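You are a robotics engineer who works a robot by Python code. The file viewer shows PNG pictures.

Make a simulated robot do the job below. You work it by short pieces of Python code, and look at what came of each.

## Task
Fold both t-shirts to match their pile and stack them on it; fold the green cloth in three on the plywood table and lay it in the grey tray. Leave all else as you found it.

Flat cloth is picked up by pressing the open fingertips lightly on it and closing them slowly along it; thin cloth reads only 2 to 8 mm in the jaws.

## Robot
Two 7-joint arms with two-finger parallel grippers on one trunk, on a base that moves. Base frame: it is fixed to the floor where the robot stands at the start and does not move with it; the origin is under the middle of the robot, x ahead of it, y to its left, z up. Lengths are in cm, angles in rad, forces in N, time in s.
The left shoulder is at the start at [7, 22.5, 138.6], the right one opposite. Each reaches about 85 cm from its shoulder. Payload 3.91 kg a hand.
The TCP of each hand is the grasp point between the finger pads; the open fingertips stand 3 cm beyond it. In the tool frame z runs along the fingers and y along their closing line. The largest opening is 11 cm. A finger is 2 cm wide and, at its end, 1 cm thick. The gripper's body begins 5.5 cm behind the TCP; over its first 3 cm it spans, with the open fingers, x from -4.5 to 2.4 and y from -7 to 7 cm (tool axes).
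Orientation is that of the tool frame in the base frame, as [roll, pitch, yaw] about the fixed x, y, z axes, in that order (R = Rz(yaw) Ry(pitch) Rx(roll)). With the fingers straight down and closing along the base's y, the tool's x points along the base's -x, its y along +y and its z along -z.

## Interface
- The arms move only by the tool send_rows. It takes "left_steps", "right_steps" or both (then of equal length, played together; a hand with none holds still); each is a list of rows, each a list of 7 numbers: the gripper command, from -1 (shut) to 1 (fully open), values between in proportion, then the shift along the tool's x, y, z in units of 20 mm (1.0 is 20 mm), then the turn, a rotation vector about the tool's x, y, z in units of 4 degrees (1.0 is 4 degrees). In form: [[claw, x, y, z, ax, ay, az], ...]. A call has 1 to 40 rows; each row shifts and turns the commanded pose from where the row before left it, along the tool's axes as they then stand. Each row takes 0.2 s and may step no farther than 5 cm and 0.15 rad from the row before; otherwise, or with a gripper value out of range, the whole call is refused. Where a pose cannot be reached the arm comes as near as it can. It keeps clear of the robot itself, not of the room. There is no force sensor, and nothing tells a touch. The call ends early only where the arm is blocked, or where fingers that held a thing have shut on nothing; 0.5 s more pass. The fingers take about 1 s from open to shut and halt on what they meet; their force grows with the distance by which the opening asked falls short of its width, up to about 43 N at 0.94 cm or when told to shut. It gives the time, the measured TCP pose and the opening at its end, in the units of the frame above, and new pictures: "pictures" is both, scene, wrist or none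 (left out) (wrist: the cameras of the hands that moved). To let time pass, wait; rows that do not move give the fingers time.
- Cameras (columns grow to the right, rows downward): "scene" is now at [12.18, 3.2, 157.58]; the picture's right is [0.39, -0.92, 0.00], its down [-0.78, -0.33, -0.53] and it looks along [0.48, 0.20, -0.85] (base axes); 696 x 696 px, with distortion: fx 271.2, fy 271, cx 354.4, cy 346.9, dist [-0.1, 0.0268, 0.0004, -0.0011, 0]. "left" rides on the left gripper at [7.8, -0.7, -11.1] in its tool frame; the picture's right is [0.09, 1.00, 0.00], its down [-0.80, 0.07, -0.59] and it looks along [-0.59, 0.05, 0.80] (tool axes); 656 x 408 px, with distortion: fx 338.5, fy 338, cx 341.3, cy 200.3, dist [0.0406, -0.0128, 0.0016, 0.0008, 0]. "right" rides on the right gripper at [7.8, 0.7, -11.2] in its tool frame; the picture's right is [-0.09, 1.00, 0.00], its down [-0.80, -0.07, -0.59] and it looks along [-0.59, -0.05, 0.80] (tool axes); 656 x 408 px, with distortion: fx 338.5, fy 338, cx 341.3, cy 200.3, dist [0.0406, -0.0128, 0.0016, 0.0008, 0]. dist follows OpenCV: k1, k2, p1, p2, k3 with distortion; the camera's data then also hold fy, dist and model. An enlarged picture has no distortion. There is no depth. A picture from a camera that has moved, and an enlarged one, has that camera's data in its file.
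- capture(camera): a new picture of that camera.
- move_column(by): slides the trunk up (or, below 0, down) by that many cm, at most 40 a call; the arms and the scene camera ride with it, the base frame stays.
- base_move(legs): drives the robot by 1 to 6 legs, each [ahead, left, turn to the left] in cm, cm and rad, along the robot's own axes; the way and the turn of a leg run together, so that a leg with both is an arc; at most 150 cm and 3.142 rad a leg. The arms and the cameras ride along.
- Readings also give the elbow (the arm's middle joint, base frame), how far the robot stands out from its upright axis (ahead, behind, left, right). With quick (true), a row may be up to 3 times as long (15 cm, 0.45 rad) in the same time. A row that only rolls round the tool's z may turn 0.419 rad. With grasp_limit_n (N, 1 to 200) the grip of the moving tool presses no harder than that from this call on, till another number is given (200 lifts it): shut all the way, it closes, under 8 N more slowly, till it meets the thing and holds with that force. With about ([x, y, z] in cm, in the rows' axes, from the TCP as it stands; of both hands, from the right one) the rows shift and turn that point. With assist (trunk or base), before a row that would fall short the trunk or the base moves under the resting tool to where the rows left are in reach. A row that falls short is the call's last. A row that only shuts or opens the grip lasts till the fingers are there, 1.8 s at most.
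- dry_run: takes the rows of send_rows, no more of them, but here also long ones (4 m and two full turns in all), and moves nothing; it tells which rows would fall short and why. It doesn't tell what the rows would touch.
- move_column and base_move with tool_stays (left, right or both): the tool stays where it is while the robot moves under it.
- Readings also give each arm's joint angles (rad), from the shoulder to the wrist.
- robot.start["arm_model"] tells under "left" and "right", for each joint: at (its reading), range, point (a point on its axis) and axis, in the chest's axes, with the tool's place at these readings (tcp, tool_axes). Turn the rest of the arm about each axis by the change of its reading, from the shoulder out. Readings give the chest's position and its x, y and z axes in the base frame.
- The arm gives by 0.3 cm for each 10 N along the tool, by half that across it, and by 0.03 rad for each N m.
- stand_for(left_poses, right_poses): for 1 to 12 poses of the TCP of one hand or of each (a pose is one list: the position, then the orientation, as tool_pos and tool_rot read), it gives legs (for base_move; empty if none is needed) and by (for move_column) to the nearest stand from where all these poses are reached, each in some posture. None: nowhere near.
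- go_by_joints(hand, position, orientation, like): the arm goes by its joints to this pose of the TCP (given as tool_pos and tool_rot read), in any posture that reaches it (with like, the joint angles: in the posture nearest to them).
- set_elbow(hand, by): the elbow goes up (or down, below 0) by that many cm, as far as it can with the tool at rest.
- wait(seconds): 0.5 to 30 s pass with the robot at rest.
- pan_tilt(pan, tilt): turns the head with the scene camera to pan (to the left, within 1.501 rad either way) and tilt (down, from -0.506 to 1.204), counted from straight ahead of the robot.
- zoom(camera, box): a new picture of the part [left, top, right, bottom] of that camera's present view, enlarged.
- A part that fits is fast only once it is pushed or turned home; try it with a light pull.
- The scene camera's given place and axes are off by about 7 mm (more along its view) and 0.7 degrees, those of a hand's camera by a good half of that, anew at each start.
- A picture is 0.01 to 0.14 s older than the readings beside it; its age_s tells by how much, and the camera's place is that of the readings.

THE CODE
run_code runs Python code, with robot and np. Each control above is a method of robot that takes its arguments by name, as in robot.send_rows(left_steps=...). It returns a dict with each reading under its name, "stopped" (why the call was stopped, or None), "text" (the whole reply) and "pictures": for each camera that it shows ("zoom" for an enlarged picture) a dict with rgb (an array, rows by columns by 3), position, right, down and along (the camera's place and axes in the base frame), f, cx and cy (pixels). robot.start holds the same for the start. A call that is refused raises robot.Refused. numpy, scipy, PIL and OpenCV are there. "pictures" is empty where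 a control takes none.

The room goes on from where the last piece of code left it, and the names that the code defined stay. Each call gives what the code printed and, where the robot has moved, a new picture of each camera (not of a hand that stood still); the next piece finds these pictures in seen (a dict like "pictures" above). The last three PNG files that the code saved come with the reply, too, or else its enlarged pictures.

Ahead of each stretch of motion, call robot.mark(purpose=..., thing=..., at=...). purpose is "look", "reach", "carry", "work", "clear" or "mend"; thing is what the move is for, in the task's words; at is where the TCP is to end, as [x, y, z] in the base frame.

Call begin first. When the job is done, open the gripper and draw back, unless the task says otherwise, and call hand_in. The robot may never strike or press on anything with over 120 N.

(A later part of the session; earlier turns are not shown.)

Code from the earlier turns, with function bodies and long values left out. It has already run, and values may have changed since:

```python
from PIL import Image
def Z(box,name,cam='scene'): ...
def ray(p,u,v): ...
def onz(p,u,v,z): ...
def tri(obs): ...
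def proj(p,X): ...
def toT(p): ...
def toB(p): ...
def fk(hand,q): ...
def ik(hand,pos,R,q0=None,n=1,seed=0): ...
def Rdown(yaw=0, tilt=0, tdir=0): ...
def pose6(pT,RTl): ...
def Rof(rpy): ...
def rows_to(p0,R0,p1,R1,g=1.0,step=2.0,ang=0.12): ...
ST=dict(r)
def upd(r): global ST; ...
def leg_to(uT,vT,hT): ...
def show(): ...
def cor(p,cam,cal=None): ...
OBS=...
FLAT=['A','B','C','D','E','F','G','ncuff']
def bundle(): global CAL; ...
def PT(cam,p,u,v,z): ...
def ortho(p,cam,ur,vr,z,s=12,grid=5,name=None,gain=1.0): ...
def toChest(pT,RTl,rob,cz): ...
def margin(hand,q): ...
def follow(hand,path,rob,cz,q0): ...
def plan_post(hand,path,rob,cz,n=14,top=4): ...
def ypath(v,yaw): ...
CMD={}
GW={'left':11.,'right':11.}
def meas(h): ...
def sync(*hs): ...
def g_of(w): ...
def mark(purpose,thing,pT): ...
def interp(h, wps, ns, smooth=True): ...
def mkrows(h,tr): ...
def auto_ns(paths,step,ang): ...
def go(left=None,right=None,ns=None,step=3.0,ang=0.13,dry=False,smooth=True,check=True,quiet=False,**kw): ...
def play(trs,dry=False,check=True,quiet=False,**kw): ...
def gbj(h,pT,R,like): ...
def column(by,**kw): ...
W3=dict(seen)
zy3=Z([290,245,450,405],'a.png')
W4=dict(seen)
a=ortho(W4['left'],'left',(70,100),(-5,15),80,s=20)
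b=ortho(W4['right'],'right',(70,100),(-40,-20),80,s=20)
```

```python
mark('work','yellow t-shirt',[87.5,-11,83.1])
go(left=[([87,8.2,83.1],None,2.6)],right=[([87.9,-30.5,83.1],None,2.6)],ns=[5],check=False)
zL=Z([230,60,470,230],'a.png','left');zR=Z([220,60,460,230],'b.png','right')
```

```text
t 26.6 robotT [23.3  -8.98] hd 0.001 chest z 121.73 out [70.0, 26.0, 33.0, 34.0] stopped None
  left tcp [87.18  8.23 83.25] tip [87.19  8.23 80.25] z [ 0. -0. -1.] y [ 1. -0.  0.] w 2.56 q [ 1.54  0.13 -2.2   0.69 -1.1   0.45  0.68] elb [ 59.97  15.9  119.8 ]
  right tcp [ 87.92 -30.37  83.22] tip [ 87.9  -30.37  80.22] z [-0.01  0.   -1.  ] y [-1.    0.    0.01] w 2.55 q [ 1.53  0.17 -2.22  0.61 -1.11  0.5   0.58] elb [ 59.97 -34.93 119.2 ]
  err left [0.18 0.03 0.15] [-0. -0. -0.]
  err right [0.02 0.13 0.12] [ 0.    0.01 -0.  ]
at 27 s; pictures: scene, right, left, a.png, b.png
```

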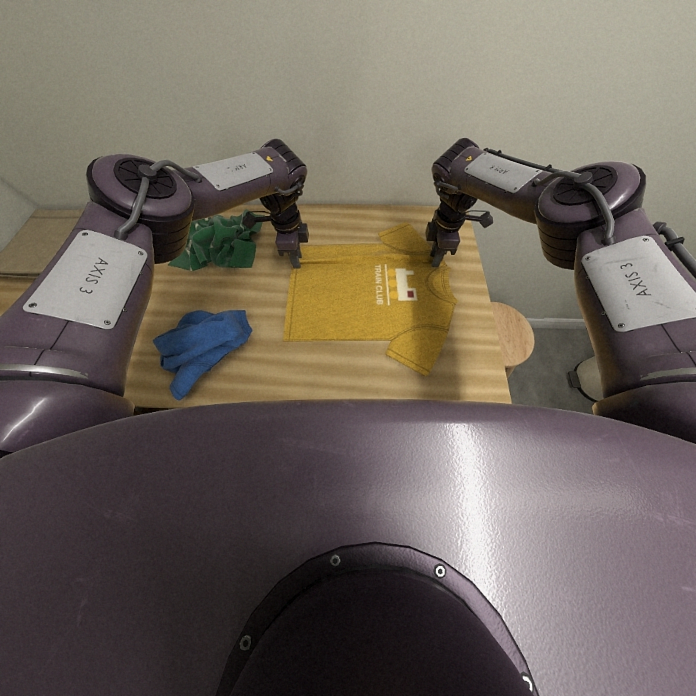

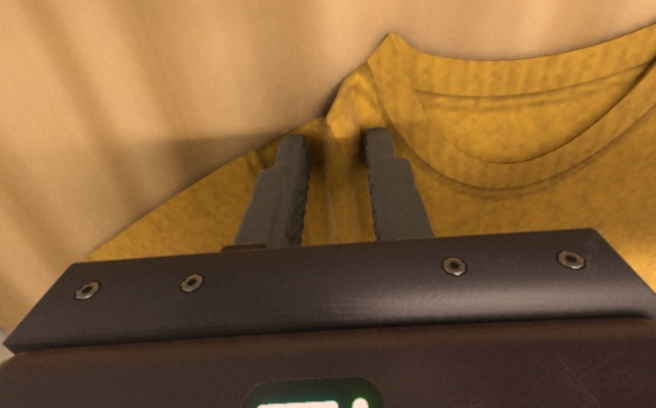

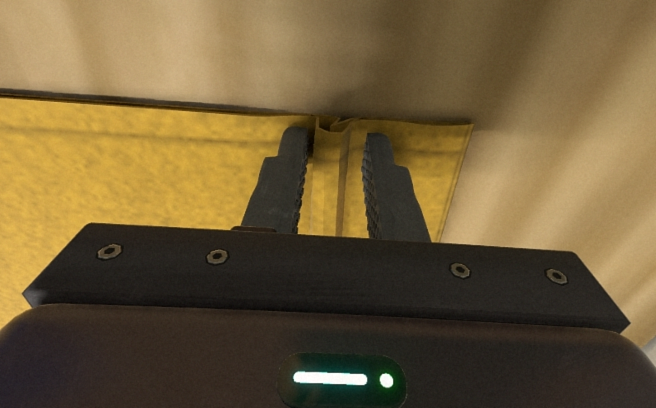

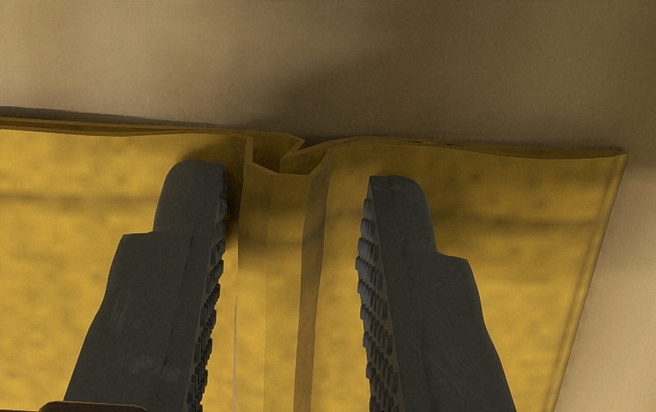

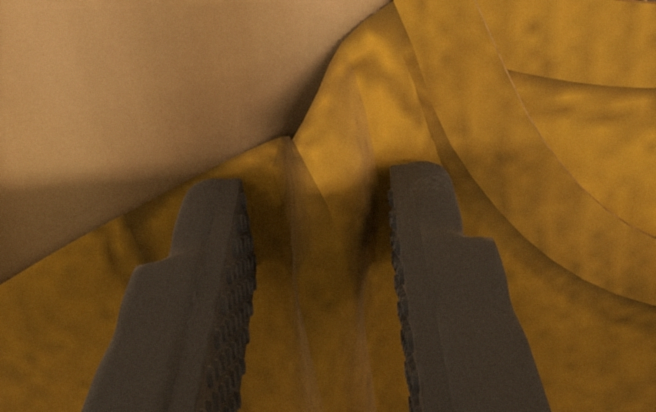

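```python
go(left=[(None,None,1.4),(None,None,0),(None,None,0)],right=[(None,None,1.4),(None,None,0),(None,None,0)],ns=[2,2,1],check=False)
go(left=[([86.5,8.3,91],None)],right=[([87.3,-30.6,91],None)],ns=[5])
zL=Z([230,40,470,230],'a.png','left');zR=Z([220,40,460,230],'b.png','right')
```

```text
t 29.0 robotT [23.3  -8.98] hd 0.001 chest z 121.73 out [70.0, 26.0, 33.0, 34.0] stopped None
  left tcp [87.18  8.24 83.26] tip [87.2   8.23 80.26] z [ 0.01 -0.   -1.  ] y [1.   0.   0.01] w 0.34 q [ 1.55  0.14 -2.2   0.7  -1.1   0.44  0.68] elb [ 60.06  16.08 119.8 ]
  right tcp [ 87.94 -30.36  83.23] tip [ 87.93 -30.35  80.23] z [-0.01  0.   -1.  ] y [-1.    0.    0.01] w 0.38 q [ 1.52  0.17 -2.22  0.61 -1.11  0.5   0.58] elb [ 60.   -34.84 119.2 ]
  err left [0.18 0.04 0.16] [-0.   -0.01  0.  ]
  err right [0.04 0.14 0.13] [ 0.    0.01 -0.  ]
t 31.2 robotT [23.3  -8.98] hd 0.001 chest z 121.72 out [70.0, 26.0, 36.0, 37.0] stopped None
  left tcp [86.32  8.34 91.02] tip [86.33  8.34 88.02] z [ 0.01  0.   -1.  ] y [1.   0.   0.01] w 0.34 q [ 1.71  0.25 -2.11  0.92 -1.23  0.41  0.7 ] elb [ 59.43  19.27 124.9 ]
  right tcp [ 87.34 -30.48  90.98] tip [ 87.32 -30.47  87.98] z [-0.01  0.   -1.  ] y [-1.    0.    0.01] w 0.38 q [ 1.7   0.28 -2.14  0.83 -1.25  0.45  0.59] elb [ 59.38 -38.16 124.4 ]
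  err left [-0.18  0.04  0.02] [ 0.   -0.01  0.  ]
  err right [ 0.04  0.12 -0.02] [ 0.    0.01 -0.  ]
at 31 s; pictures: scene, right, left, a.png, b.png
```

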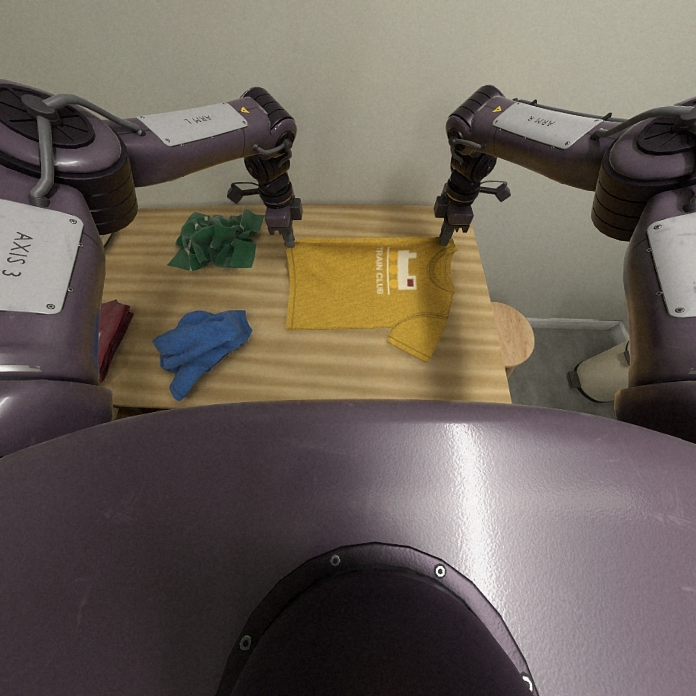

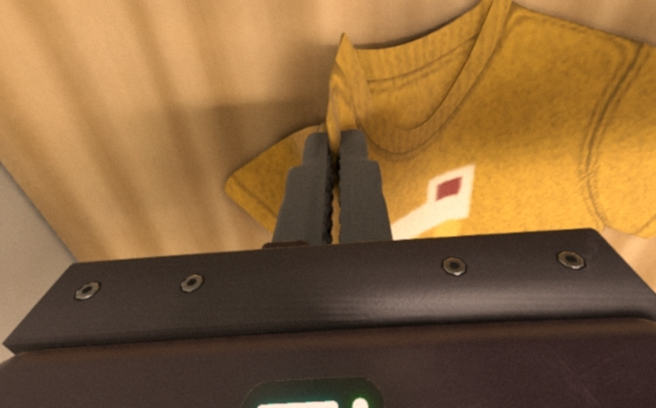

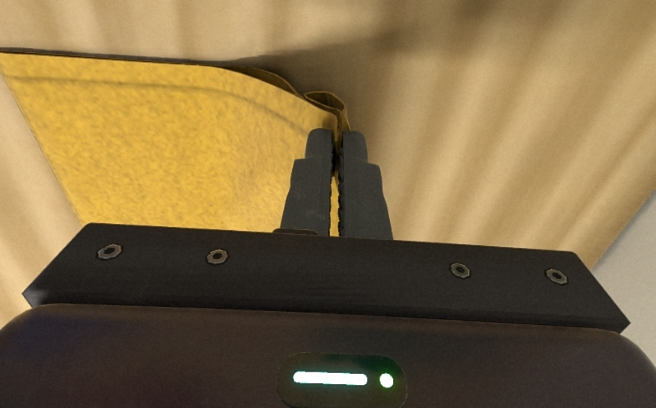

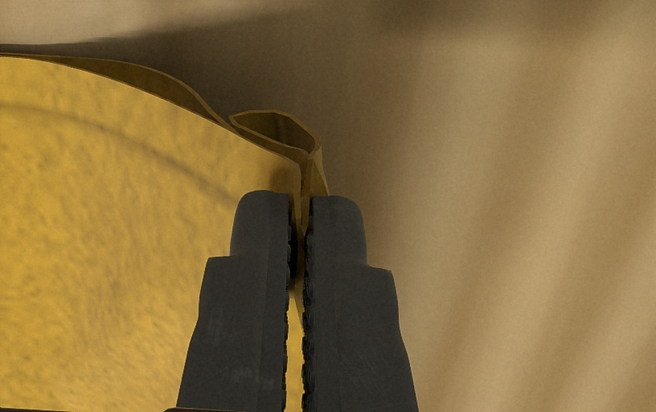

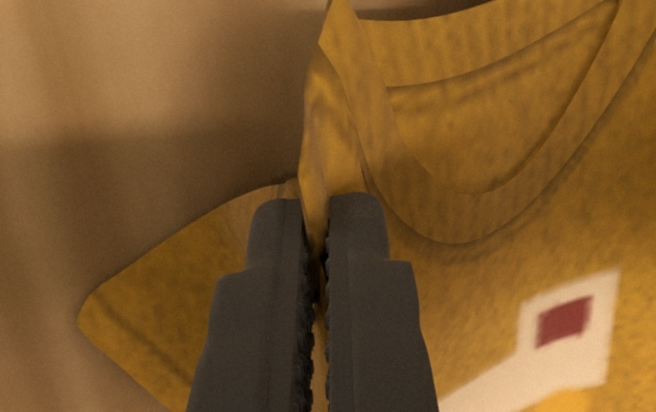

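```python
mark('work','yellow t-shirt',[84.5,-11,117])
go(left=[([85.5,8.3,104],Rdown(-90,4)),([85,8.3,117],Rdown(-90,10))],right=[([85.7,-30.6,104],Rdown(90,4)),([85.2,-30.6,117],Rdown(90,10))],ns=[6,7])
```

```text
t 34.5 robotT [23.3  -8.98] hd 0.001 chest z 121.61 out [67.0, 26.0, 37.0, 39.0] stopped None
  left tcp [ 84.81   8.31 116.95] tip [ 85.32   8.31 113.99] z [ 0.17 -0.   -0.99] y [ 0.99 -0.    0.17] w 0.34 q [ 2.33  0.27 -2.28  1.18 -1.31  0.71  0.79] elb [ 52.24  20.21 140.9 ]
  right tcp [ 85.21 -30.6  116.94] tip [ 85.71 -30.59 113.98] z [ 0.17  0.   -0.99] y [-0.99  0.   -0.17] w 0.38 q [ 2.33  0.34 -2.3   1.15 -1.35  0.7   0.69] elb [ 52.03 -40.18 140.4 ]
  err left [-0.19  0.01 -0.05] [ 0.  0. -0.]
  err right [ 0.01  0.   -0.06] [ 0.    0.01 -0.  ]
at 35 s; pictures: scene, right, left
```

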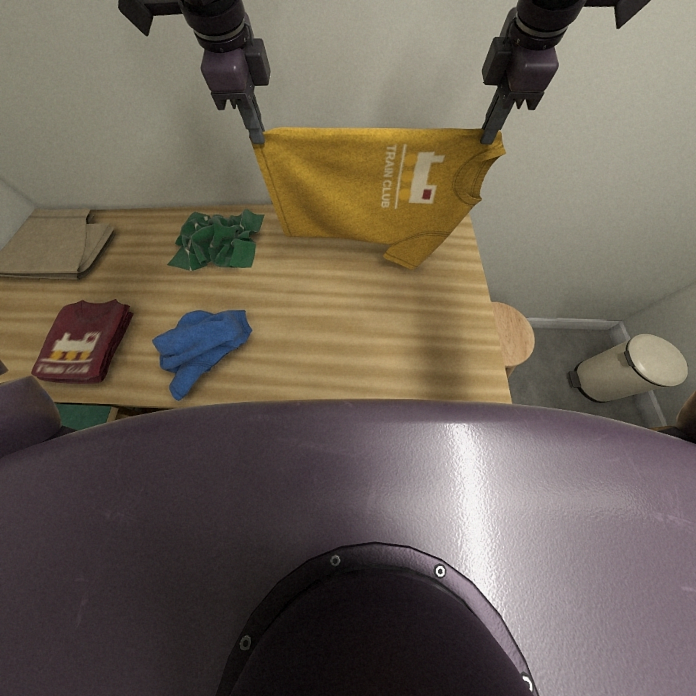

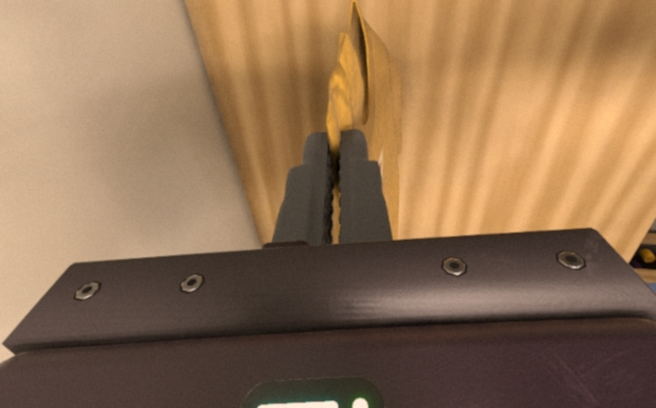

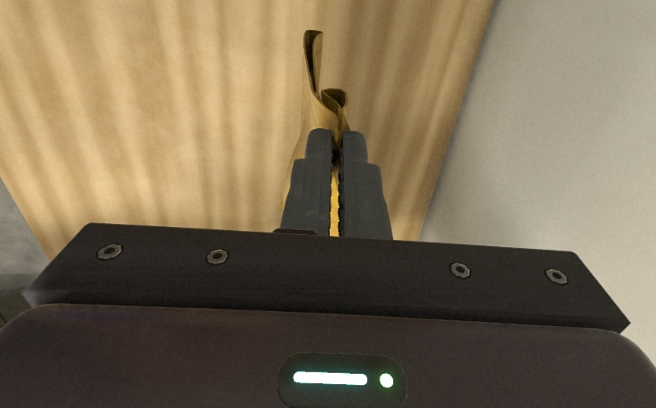

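```python
def tipw(p,R,w=None): return (np.array(p,float)-3*R[:,2],R,w)
def lay(v,yaw): return [tipw([82,v,112.5],Rdown(yaw,12)),tipw([73,v,103],Rdown(yaw,18)),tipw([62,v,91],Rdown(yaw,30)),tipw([52.5,v,81.7],Rdown(yaw,40))]
mark('work','yellow t-shirt',[50.6,-11,84])
t=go(left=lay(8.3,-90),right=lay(-30.6,90),ns=[3,7,9,9],dry=True)
if 'fall short' not in t: go(left=lay(8.3,-90),right=lay(-30.6,90),ns=[3,7,9,9])
```

```text
28 rows: left hand would fall short: row 22, 24, 26 (row 22: joint 4, 5 at its end (1 is at the shoulder); short by 1.6 cm and 0.017 rad; another posture of the arm reaches the last pose; with assist the robot looks for a place from which the rows are in reach)
right hand would fall short: row 19, 21, 22, 23, 24, 25, 26, 27, 28 (row 19: joint 4 at its end (1 is at the shoulder); short by 0.4 cm and 0.0 rad; another posture of the arm reaches the last pose; with assist the robot looks for a place from which the rows are in reach)
at 35 s; pictures: scene
```

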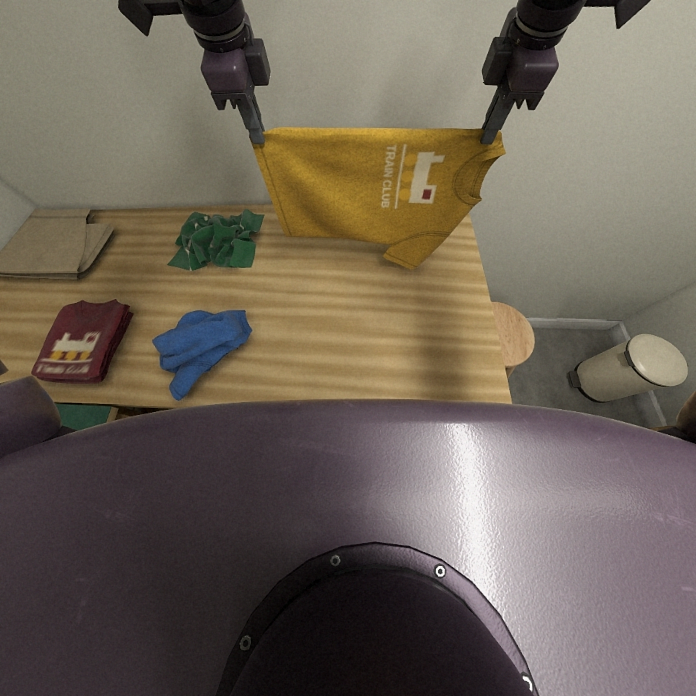

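```python
def lay(v,yaw,ue,te,t2): return [tipw([83,v,112.5],Rdown(yaw,10)),tipw([75,v,103],Rdown(yaw,8)),tipw([ue+9.5,v,91],Rdown(yaw,t2)),tipw([ue,v,81.6],Rdown(yaw,te))]
for ue,te,t2 in((53,35,12),(55,35,12),(55,30,10),(57,35,12)):
    print(ue,te,t2);t=go(left=lay(8.3,-90,ue,te,t2),right=lay(-30.6,90,ue,te,t2),ns=[3,7,9,9],dry=True)
```

```text
53 35 12
28 rows: right hand would fall short: row 24, 26, 27, 28 (row 24: joint 4 at its end (1 is at the shoulder); short by 0.5 cm and 0.017 rad; the last pose is in reach with the trunk moved by 5.0 cm; with assist the robot looks for a place from which the rows are in reach)
55 35 12
28 rows: every row is in reach
55 30 10
28 rows: every row is in reach
57 35 12
28 rows: every row is in reach
at 36 s; pictures: scene
```

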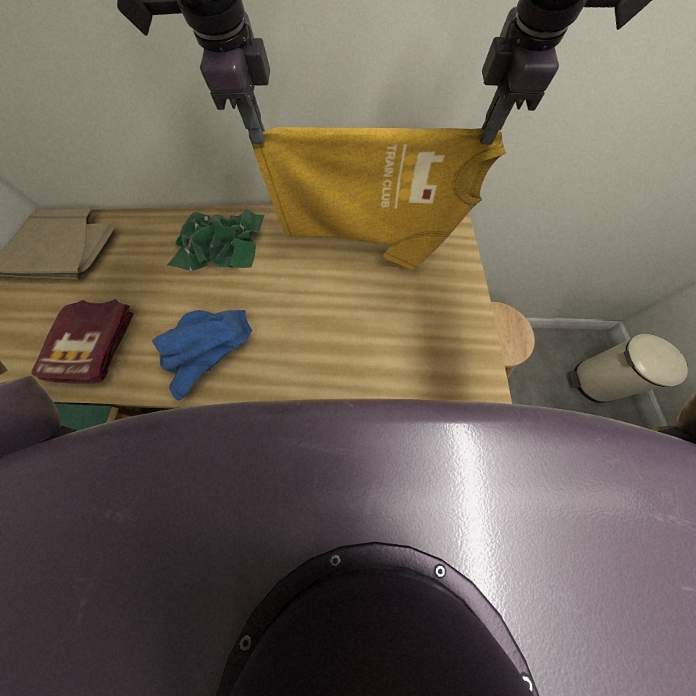

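```python
keep=dict(CMD)
r=upd(robot.move_column(by=10,tool_stays='both'));sync();show()
A=dict(left=lay(8.3,-90,52.5,40,20),right=lay(-30.6,90,52.5,40,20),ns=[3,7,9,9])
t=go(**A,dry=True)
if 'fall short' not in t: go(**A)
```

```text
t 37.8 robotT [23.3  -8.98] hd 0.001 chest z 131.63 out [67.0, 26.0, 40.0, 42.0] stopped None
  left tcp [ 84.69   8.28 116.93] tip [ 85.2    8.28 113.97] z [ 0.17 -0.   -0.99] y [ 0.99 -0.    0.17] w 0.34 q [ 2.18  0.37 -2.25  1.35 -1.16  0.5   0.94] elb [ 54.16  22.99 147.  ]
  right tcp [ 85.18 -30.59 116.93] tip [ 85.71 -30.58 113.98] z [ 0.17  0.   -0.98] y [-0.98  0.   -0.17] w 0.38 q [ 2.18  0.46 -2.26  1.33 -1.18  0.49  0.84] elb [ 53.54 -43.3  146.5 ]
28 rows: every row is in reach
t 44.8 robotT [23.3  -8.98] hd 0.001 chest z 131.64 out [31.0, 26.0, 50.0, 55.0] stopped None
  left tcp [50.77  8.33 83.85] tip [52.7   8.34 81.55] z [ 0.64  0.   -0.77] y [0.77 0.   0.64] w 0.33 q [ 0.86  0.73 -2.54  2.08  1.4  -1.09 -0.61] elb [ 46.6   32.65 115.3 ]
  right tcp [ 50.61 -30.46  84.03] tip [ 52.53 -30.46  81.73] z [ 0.64 -0.   -0.77] y [-0.77  0.   -0.64] w 0.36 q [ 0.73  1.01 -2.35  2.13  1.16 -0.9  -0.59] elb [ 40.56 -56.2  118.  ]
  err left [ 0.2   0.03 -0.05] [ 0. -0.  0.]
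  err right [0.04 0.14 0.13] [ 0.  0. -0.]
at 45 s; pictures: scene, right, left
```

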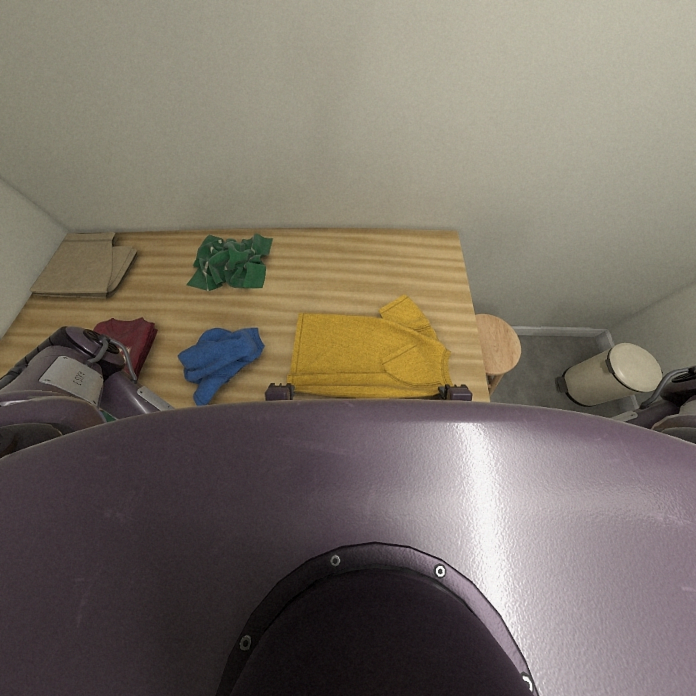

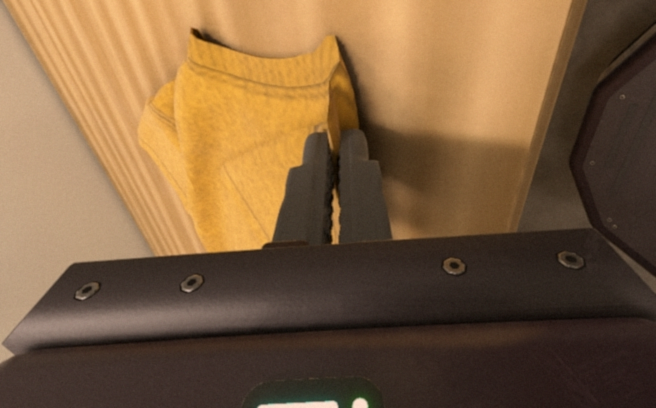

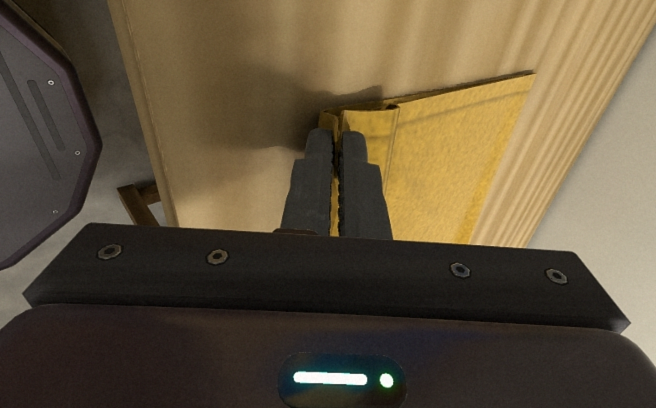

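```python
def zoomT(ur,vr,z=80.3,cam='scene'):
    p=robot.capture(camera=cam)['pictures'][cam]
    uv=proj(cor(p,cam),toB([[u,v,z] for u in ur for v in vr]));lo=uv.min(0);hi=uv.max(0);c=(lo+hi)/2;hw=(hi-lo).max()/2
    Hh,Ww=p['rgb'].shape[:2]
    box=[int(max(0,c[0]-hw)),int(max(0,c[1]-hw)),int(min(Ww,c[0]+hw)),int(min(Hh,c[1]+hw))]
    return robot.zoom(camera=cam,box=box)['pictures']['zoom']
def top(ur,vr,z=80.3,name='a.png',s=None,gain=1.2,grid=5):
    zz=zoomT(ur,vr,z);s=s or 900/max(ur[1]-ur[0],vr[1]-vr[0]);ortho(zz,'scene',ur,vr,z,s=s,name=name,gain=gain,grid=grid);return zz
zz=top((45,90),(-42,15))
zL=Z([270,50,470,190],'b.png','left')
```

```text
at 45 s; pictures: a.png, b.png
```

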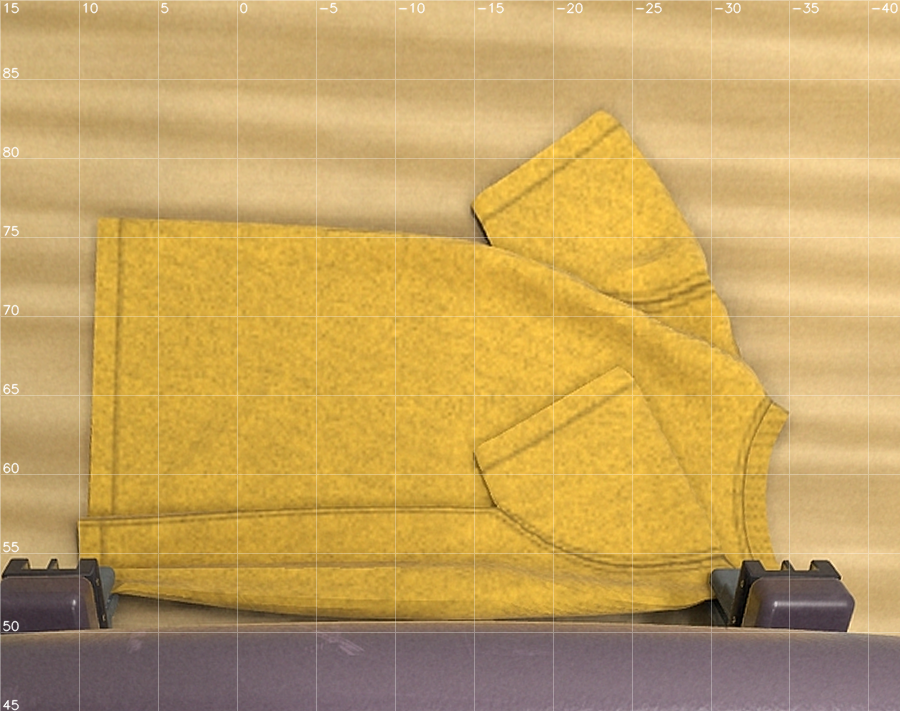

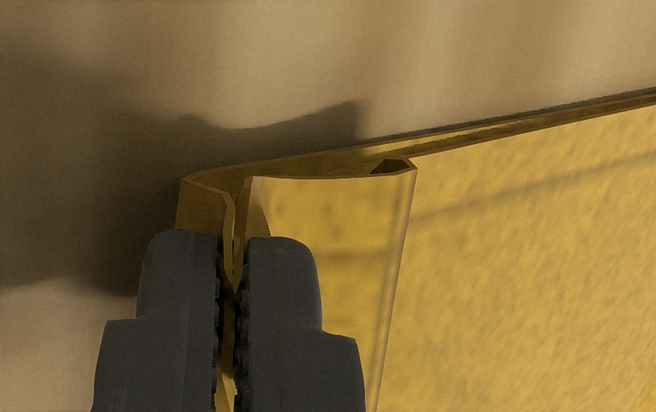

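```python
mark('clear','yellow t-shirt',[50,-11,92])
def rel(v,yaw): return [tipw([52.2,v,81.8],Rdown(yaw,40),2.2),tipw([49.2,v,83.2],Rdown(yaw,36),2.4),tipw([50,v,89],Rdown(yaw,20),4.5)]
A=dict(left=rel(8.3,-90),right=rel(-30.6,90),ns=[4,4,4])
t=go(**A,dry=True)
if 'fall short' not in t:
    go(**A)
    zz=top((45,90),(-42,15))
```

```text
12 rows: every row is in reach
t 54.7 robotT [23.3  -8.98] hd 0.001 chest z 131.6 out [30.0, 26.0, 51.0, 58.0] stopped None
  left tcp [49.18  8.3  91.81] tip [50.2   8.3  88.99] z [ 0.34 -0.   -0.94] y [ 0.94 -0.    0.34] w 4.53 q [-0.65  0.79 -0.54  2.48  0.4  -1.28 -1.04] elb [ 18.09  33.95 113.2 ]
  right tcp [ 49.04 -30.45  91.94] tip [ 50.06 -30.44  89.12] z [ 0.34  0.   -0.94] y [-0.94 -0.   -0.34] w 4.54 q [ 0.74  1.37 -1.61  2.5  -0.72 -1.    0.64] elb [ 35.65 -60.43 125.7 ]
  err left [ 0.2   0.   -0.01] [ 0.  0. -0.]
  err right [0.06 0.15 0.12] [0. 0. 0.]
at 55 s; pictures: scene, right, left, a.png
```

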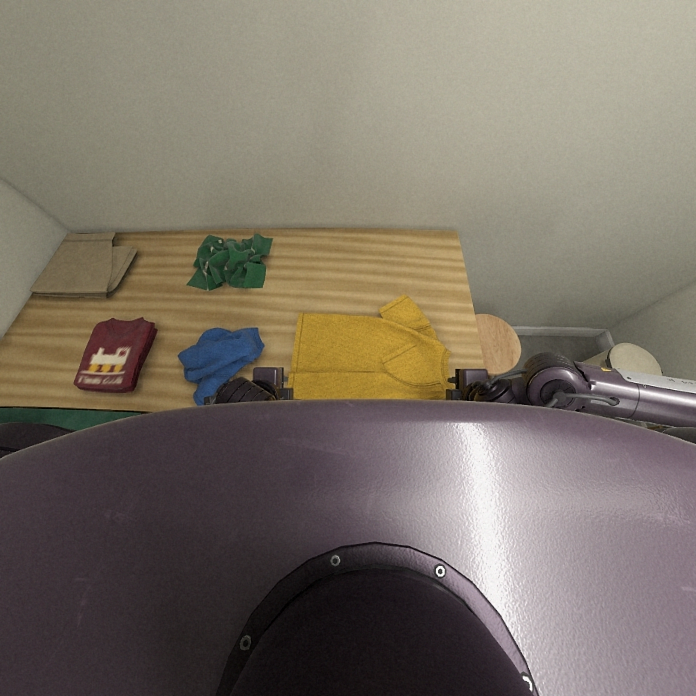

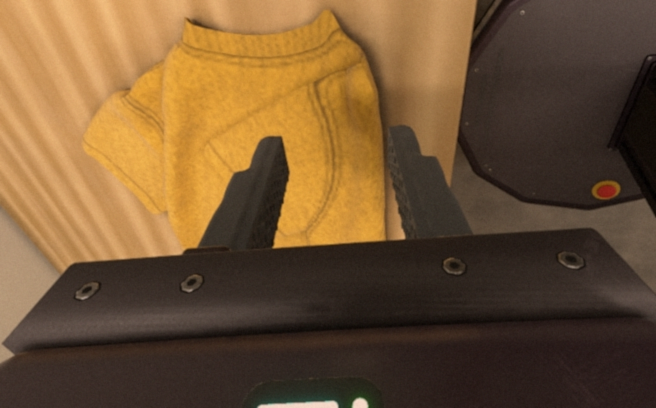

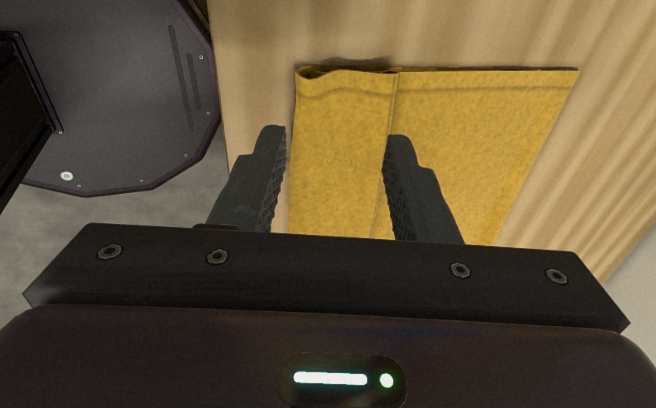

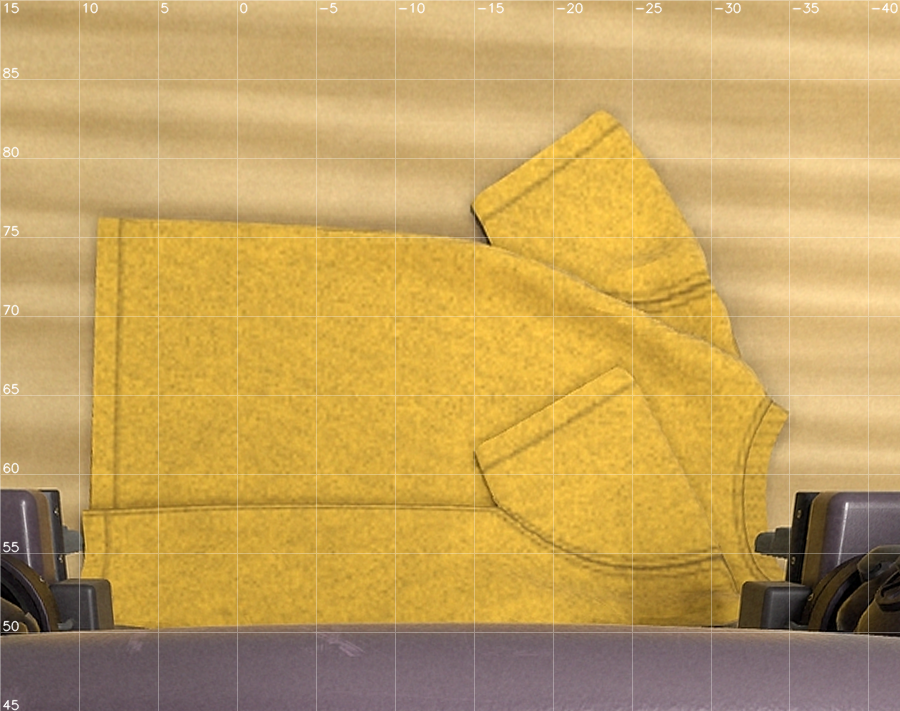

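```python
a=ortho(seen['left'],'left',(44,88),(-10,15),80.6,s=16);b=ortho(seen['right'],'right',(44,88),(-40,-10),80.6,s=16)
Image.fromarray(np.hstack([a,b])).save('a.png')
print('column',[PT('left',seen['left'],50,133,h) for h in (20,30)],[PT('right',seen['right'],612,146,h) for h in (20,30)])
print(tri([(cor(seen['left'],'left'),66,176),(cor(seen['left'],'left'),66,176.1)]) if 0 else '')
A=dict(left=[([72,8,90],Rdown(-90),5),([75.3,7.4,83.1],None)],right=[([78,-23,90],Rdown(90),5),([81.3,-22.3,83.1],None)])
go(**A,dry=True)
```

```text
column [array([ 13.48, -20.71,  20.  ]), array([ 17.31, -16.27,  30.  ])] [array([15.5 ,  2.26, 20.  ]), array([19.05, -2.63, 30.  ])]

14 rows: every row is in reach
at 55 s; pictures: scene, a.png
```

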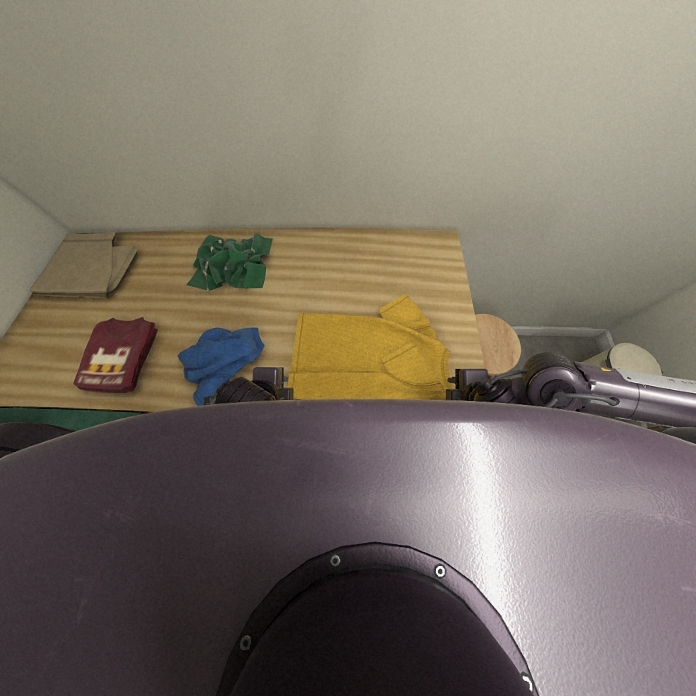

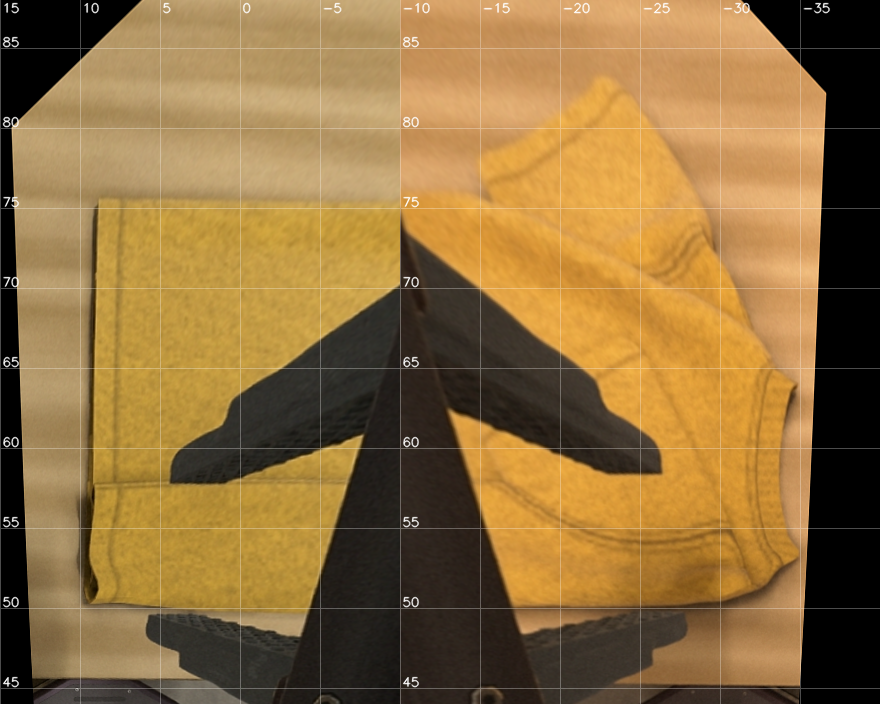

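```python
def arc(uf,s,v0,v1,yaw,zend,tilt,k=0.85,sgn=1,u0=None,z0=80.2,extra=0.7):
    w=[]
    for ph in (35,70,105,140,180):
        f=ph/180;c=np.cos(np.radians(ph))
        z=z0+max(k*s,3.2)*np.sin(np.radians(ph))+(zend-z0)*f
        w.append(tipw([uf+sgn*(s*c+extra*f),v0+(v1-v0)*f,z],Rdown(yaw,sgn*tilt*f)))
    return w
reachL=[([70,7.6,90],Rdown(-90),4.5),([75.25,7.5,85],None),([75.25,7.5,83.05],None)]
reachR=[([75,-23.5,90],Rdown(90),4.5),([81.3,-22.3,85],None),([81.3,-22.3,83.05],None)]
fL=arc(68.3,4.7,7.5,7.9,-90,81.6,30);fR=arc(67.9,12.65,-22.3,-22.5,90,82.0,30)
go(left=reachL+fL,right=reachR+fR,ns=[9,4,3,3,3,3,3,3],dry=True)
mark('reach','yellow t-shirt',[78,-7,83.1])
go(left=reachL,right=reachR,ns=[9,4,3])
```

```text
31 rows: every row is in reach
t 58.2 robotT [23.3  -8.98] hd 0.001 chest z 131.7 out [64.0, 26.0, 28.0, 33.0] stopped None
  left tcp [75.45  7.58 83.27] tip [75.47  7.58 80.27] z [ 0.01 -0.   -1.  ] y [ 1.   -0.    0.01] w 4.53 q [ 0.24 -0.03 -0.15  1.36  0.1  -1.6  -1.52] elb [ 39.28  12.3  103.1 ]
  right tcp [ 81.41 -22.17  83.22] tip [ 81.4  -22.16  80.22] z [-0.  0. -1.] y [-1.    0.01  0.  ] w 4.54 q [ 1.24  0.18 -1.79  0.72 -1.15 -0.01  0.58] elb [ 58.26 -34.87 121.7 ]
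  err left [0.2  0.08 0.22] [-0.   -0.01 -0.  ]
  err right [0.11 0.13 0.17] [ 0.    0.   -0.01]
at 58 s; pictures: scene, right, left
```

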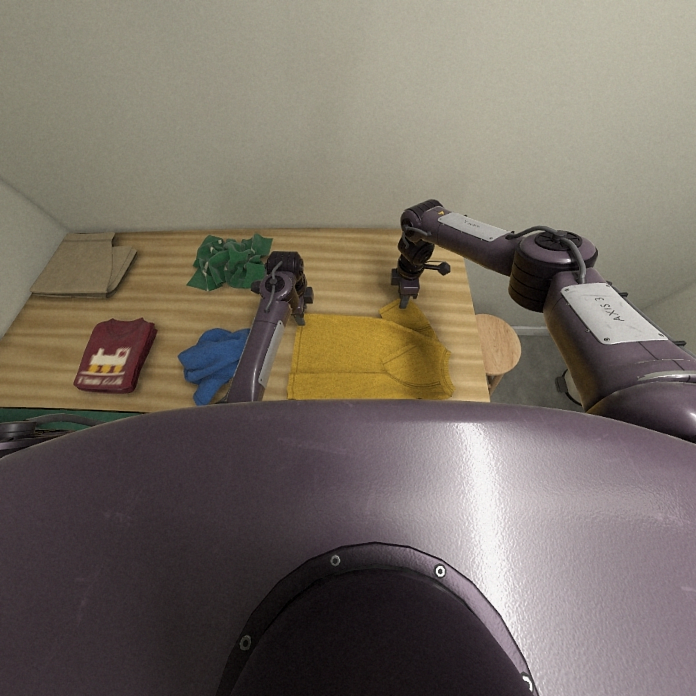

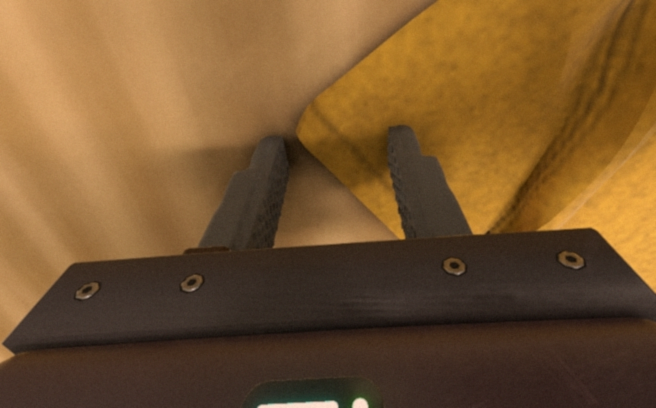

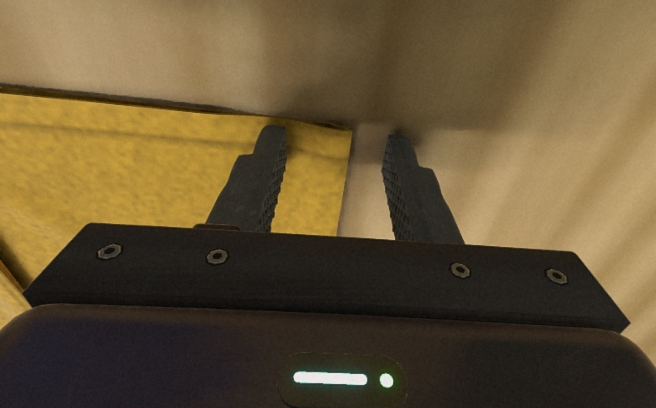

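```python
def pinch_tr(h,shift=(0,0,0),wmid=1.3,n=6):
    p,R=CMD[h];w0=GW[h];ws=list(np.linspace(w0,wmid,n+1)[1:])+[0,0,0,0]
    real=[w0]+list(np.linspace(w0,wmid,n+1)[1:])+[.7,.35,.35]
    return [(p+np.array(shift,float)*(w0-wr)/(w0-.35),R,w) for w,wr in zip(ws,real)]
mark('work','yellow t-shirt',[60,-7,84.5])
play({'left':pinch_tr('left',(-1.9,0,0)),'right':pinch_tr('right',(-0.3,0,0))},check=False)
go(left=fL[:2],right=fR[:2],ns=[4,4])
zz=top((45,90),(-42,15))
```

```text
t 60.6 robotT [23.3  -8.98] hd 0.001 chest z 131.68 out [64.0, 26.0, 28.0, 34.0] stopped None
  left tcp [73.64  7.56 83.28] tip [73.66  7.56 80.28] z [ 0.01  0.   -1.  ] y [1.   0.   0.01] w 0.24 q [ 0.18 -0.02 -0.16  1.44  0.11 -1.61 -1.51] elb [ 37.52  12.49 102.6 ]
  right tcp [ 81.19 -22.15  83.22] tip [ 81.18 -22.14  80.22] z [-0.    0.01 -1.  ] y [-1.  0.  0.] w 0.27 q [ 1.24  0.19 -1.78  0.74 -1.15 -0.02  0.58] elb [ 58.33 -35.22 121.6 ]
  err left [0.29 0.06 0.23] [ 0.   -0.01  0.  ]
  err right [0.19 0.15 0.17] [ 0.01  0.   -0.  ]
t 62.8 robotT [23.3  -8.98] hd 0.001 chest z 131.68 out [53.0, 26.0, 29.0, 46.0] stopped None
  left tcp [69.84  7.72 87.42] tip [70.46  7.72 84.48] z [ 0.21  0.   -0.98] y [ 0.98 -0.    0.21] w 0.23 q [-0.05  0.06 -0.22  1.81  0.12 -1.55 -1.47] elb [ 30.46  14.79 101.7 ]
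  right tcp [ 72.04 -22.28  93.99] tip [ 72.62 -22.29  91.05] z [ 0.19 -0.   -0.98] y [-0.98  0.   -0.19] w 0.27 q [ 1.34  0.64 -1.66  1.72 -1.28 -0.39  1.04] elb [ 54.7 -47.8 125.8]
  err left [ 0.27  0.06 -0.02] [ 0. -0.  0.]
  err right [0.15 0.1  0.05] [-0.    0.01 -0.  ]
at 63 s; pictures: scene, right, left, a.png
```

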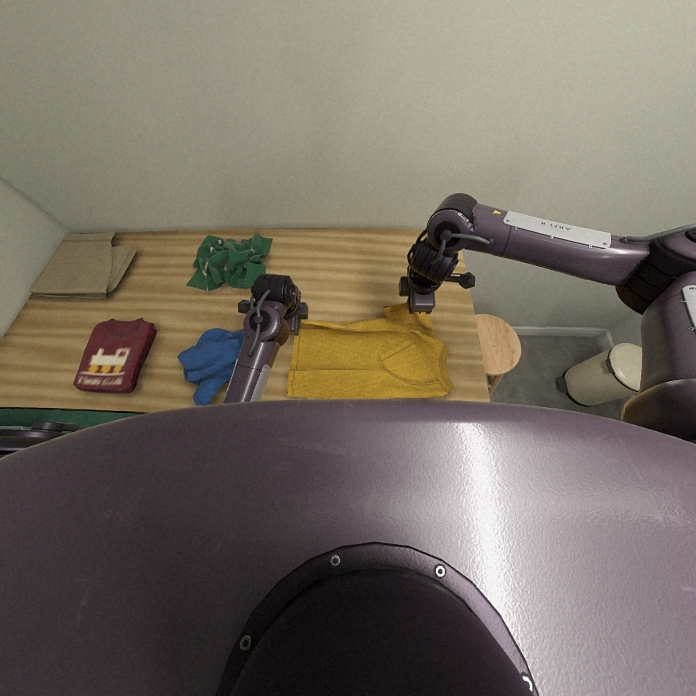

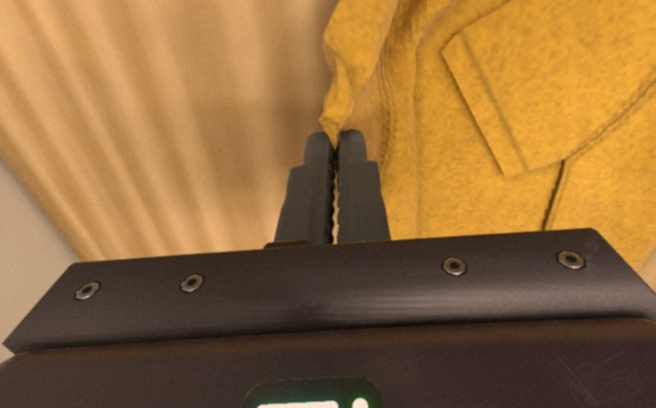

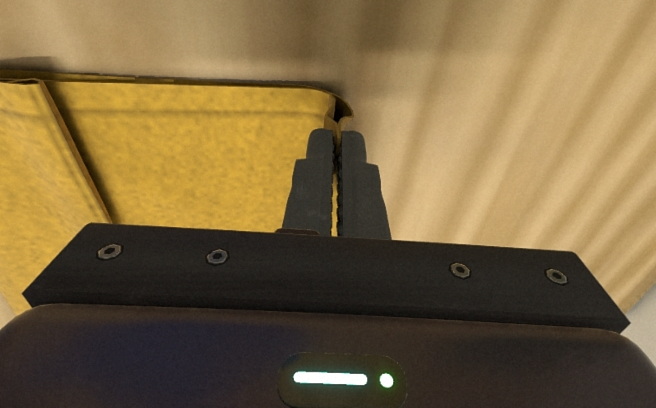

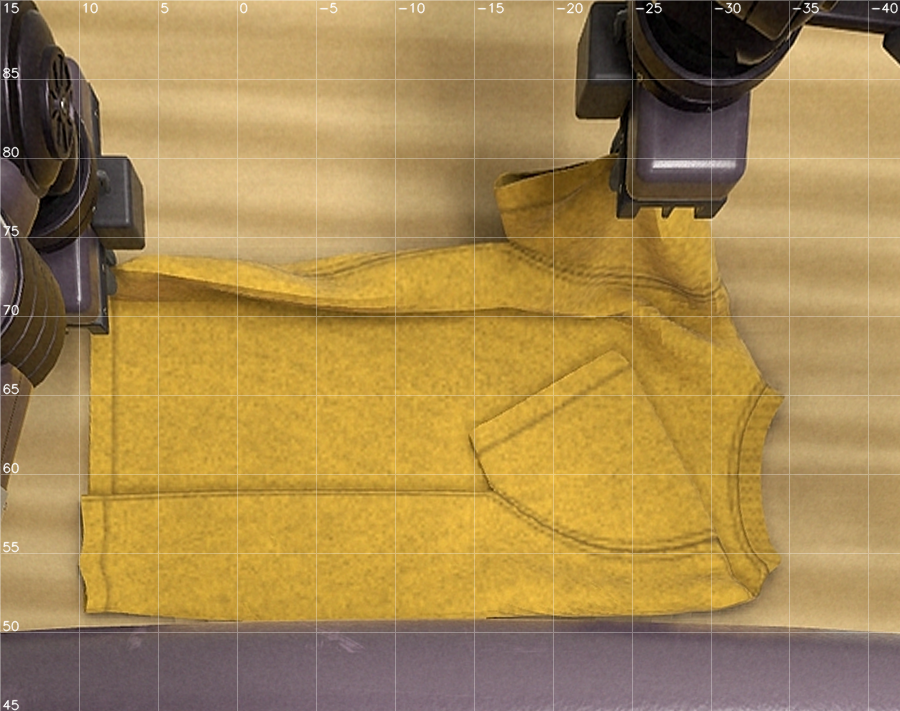

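```python
fL=arc(69.1,4.7,7.5,7.9,-90,81.6,30);fR=arc(68.8,12.65,-22.3,-22.3,90,82.2,30)
go(left=fL[2:],right=fR[2:],ns=[4,4,4])
zz=top((45,90),(-42,15))
```

```text
t 66.0 robotT [23.3  -8.98] hd 0.001 chest z 131.57 out [43.0, 26.0, 35.0, 49.0] stopped None
  left tcp [63.83  7.94 84.12] tip [65.35  7.96 81.53] z [ 0.5   0.   -0.86] y [ 0.86 -0.    0.5 ] w 0.23 q [-0.41  0.22 -0.34  1.99  0.28 -1.02 -1.44] elb [ 20.29  19.48 103.8 ]
  right tcp [ 55.47 -22.19  84.92] tip [ 56.95 -22.2   82.31] z [ 0.49 -0.   -0.87] y [-0.87 -0.   -0.49] w 0.27 q [ 1.22  0.72 -2.23  2.14 -0.52 -1.15  0.96] elb [ 51.89 -50.09 122.3 ]
  err left [ 0.23  0.04 -0.08] [ 0.   -0.01  0.  ]
  err right [0.12 0.11 0.12] [-0.    0.01  0.  ]
at 66 s; pictures: scene, right, left, a.png
```

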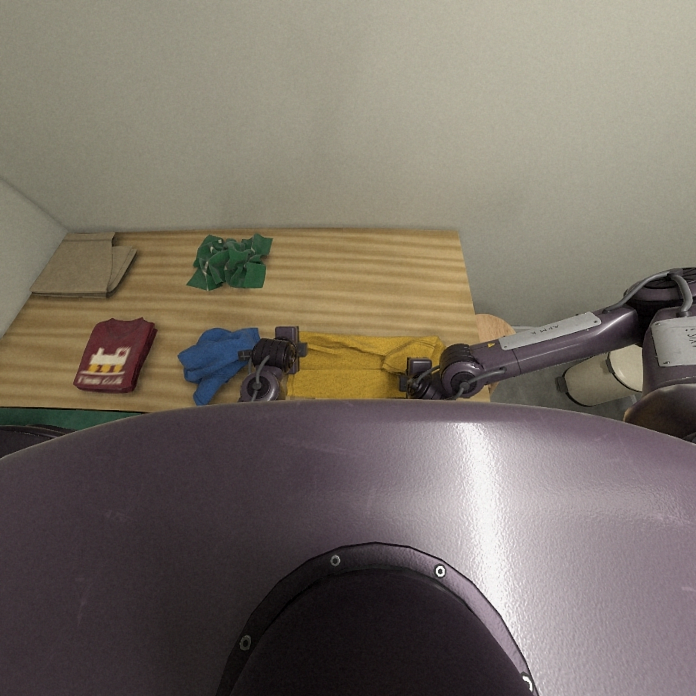

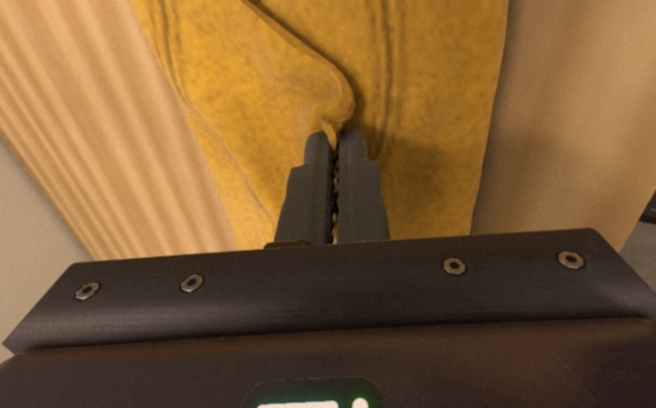

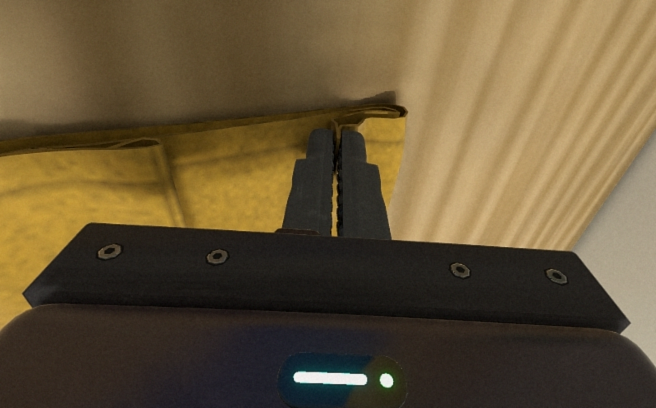

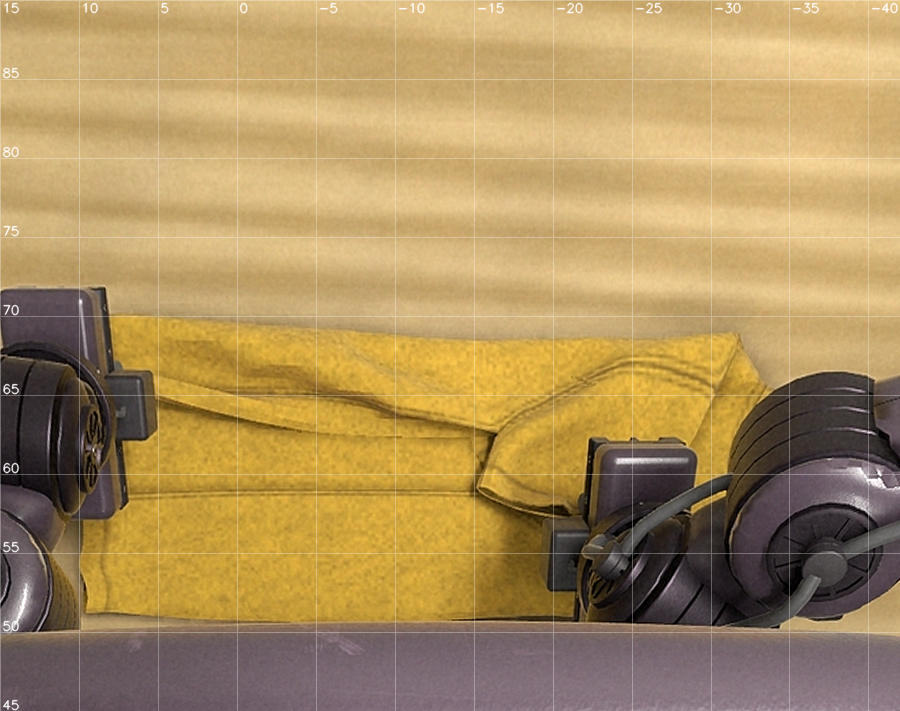

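```python
go(left=[tipw([64.1,8.3,81.5],Rdown(-90,34))],ns=[3],quiet=True)
mark('clear','yellow t-shirt',[58,-7,95])
A=dict(left=[tipw([63.9,8.3,81.7],Rdown(-90,34),2.2),tipw([61,8.3,82.6],Rdown(-90,34),2.4),tipw([60,9,90],Rdown(-90,15),4.5)],
       right=[tipw([56.7,-22.3,82.4],Rdown(90,30),2.2),tipw([53.8,-22.3,83.3],Rdown(90,28),2.4),tipw([56,-30,92],Rdown(90,5),4.5)],ns=[4,3,5])
t=go(**A,dry=True)
if 'fall short' not in t:
    go(**A);zz=top((45,90),(-42,15))
```

```text
12 rows: every row is in reach
t 70.4 robotT [23.3  -8.98] hd 0.001 chest z 131.62 out [40.0, 26.0, 36.0, 55.0] stopped None
  left tcp [59.34  8.94 92.94] tip [60.13  8.95 90.05] z [ 0.26  0.   -0.96] y [ 0.96 -0.    0.26] w 4.53 q [-0.38  0.25 -0.3   2.27  0.3  -1.58 -1.49] elb [ 20.95  20.29 103.8 ]
  right tcp [ 55.77 -29.91  95.16] tip [ 56.03 -29.89  92.17] z [ 0.09  0.   -1.  ] y [-1.    0.   -0.09] w 4.49 q [ 1.3   1.08 -1.69  2.29 -1.34 -0.42  1.17] elb [ 45.42 -57.03 127.1 ]
  err left [ 0.12 -0.06  0.04] [ 0.   -0.01 -0.  ]
  err right [0.03 0.09 0.17] [ 0. -0. -0.]
at 70 s; pictures: scene, right, left, a.png
```

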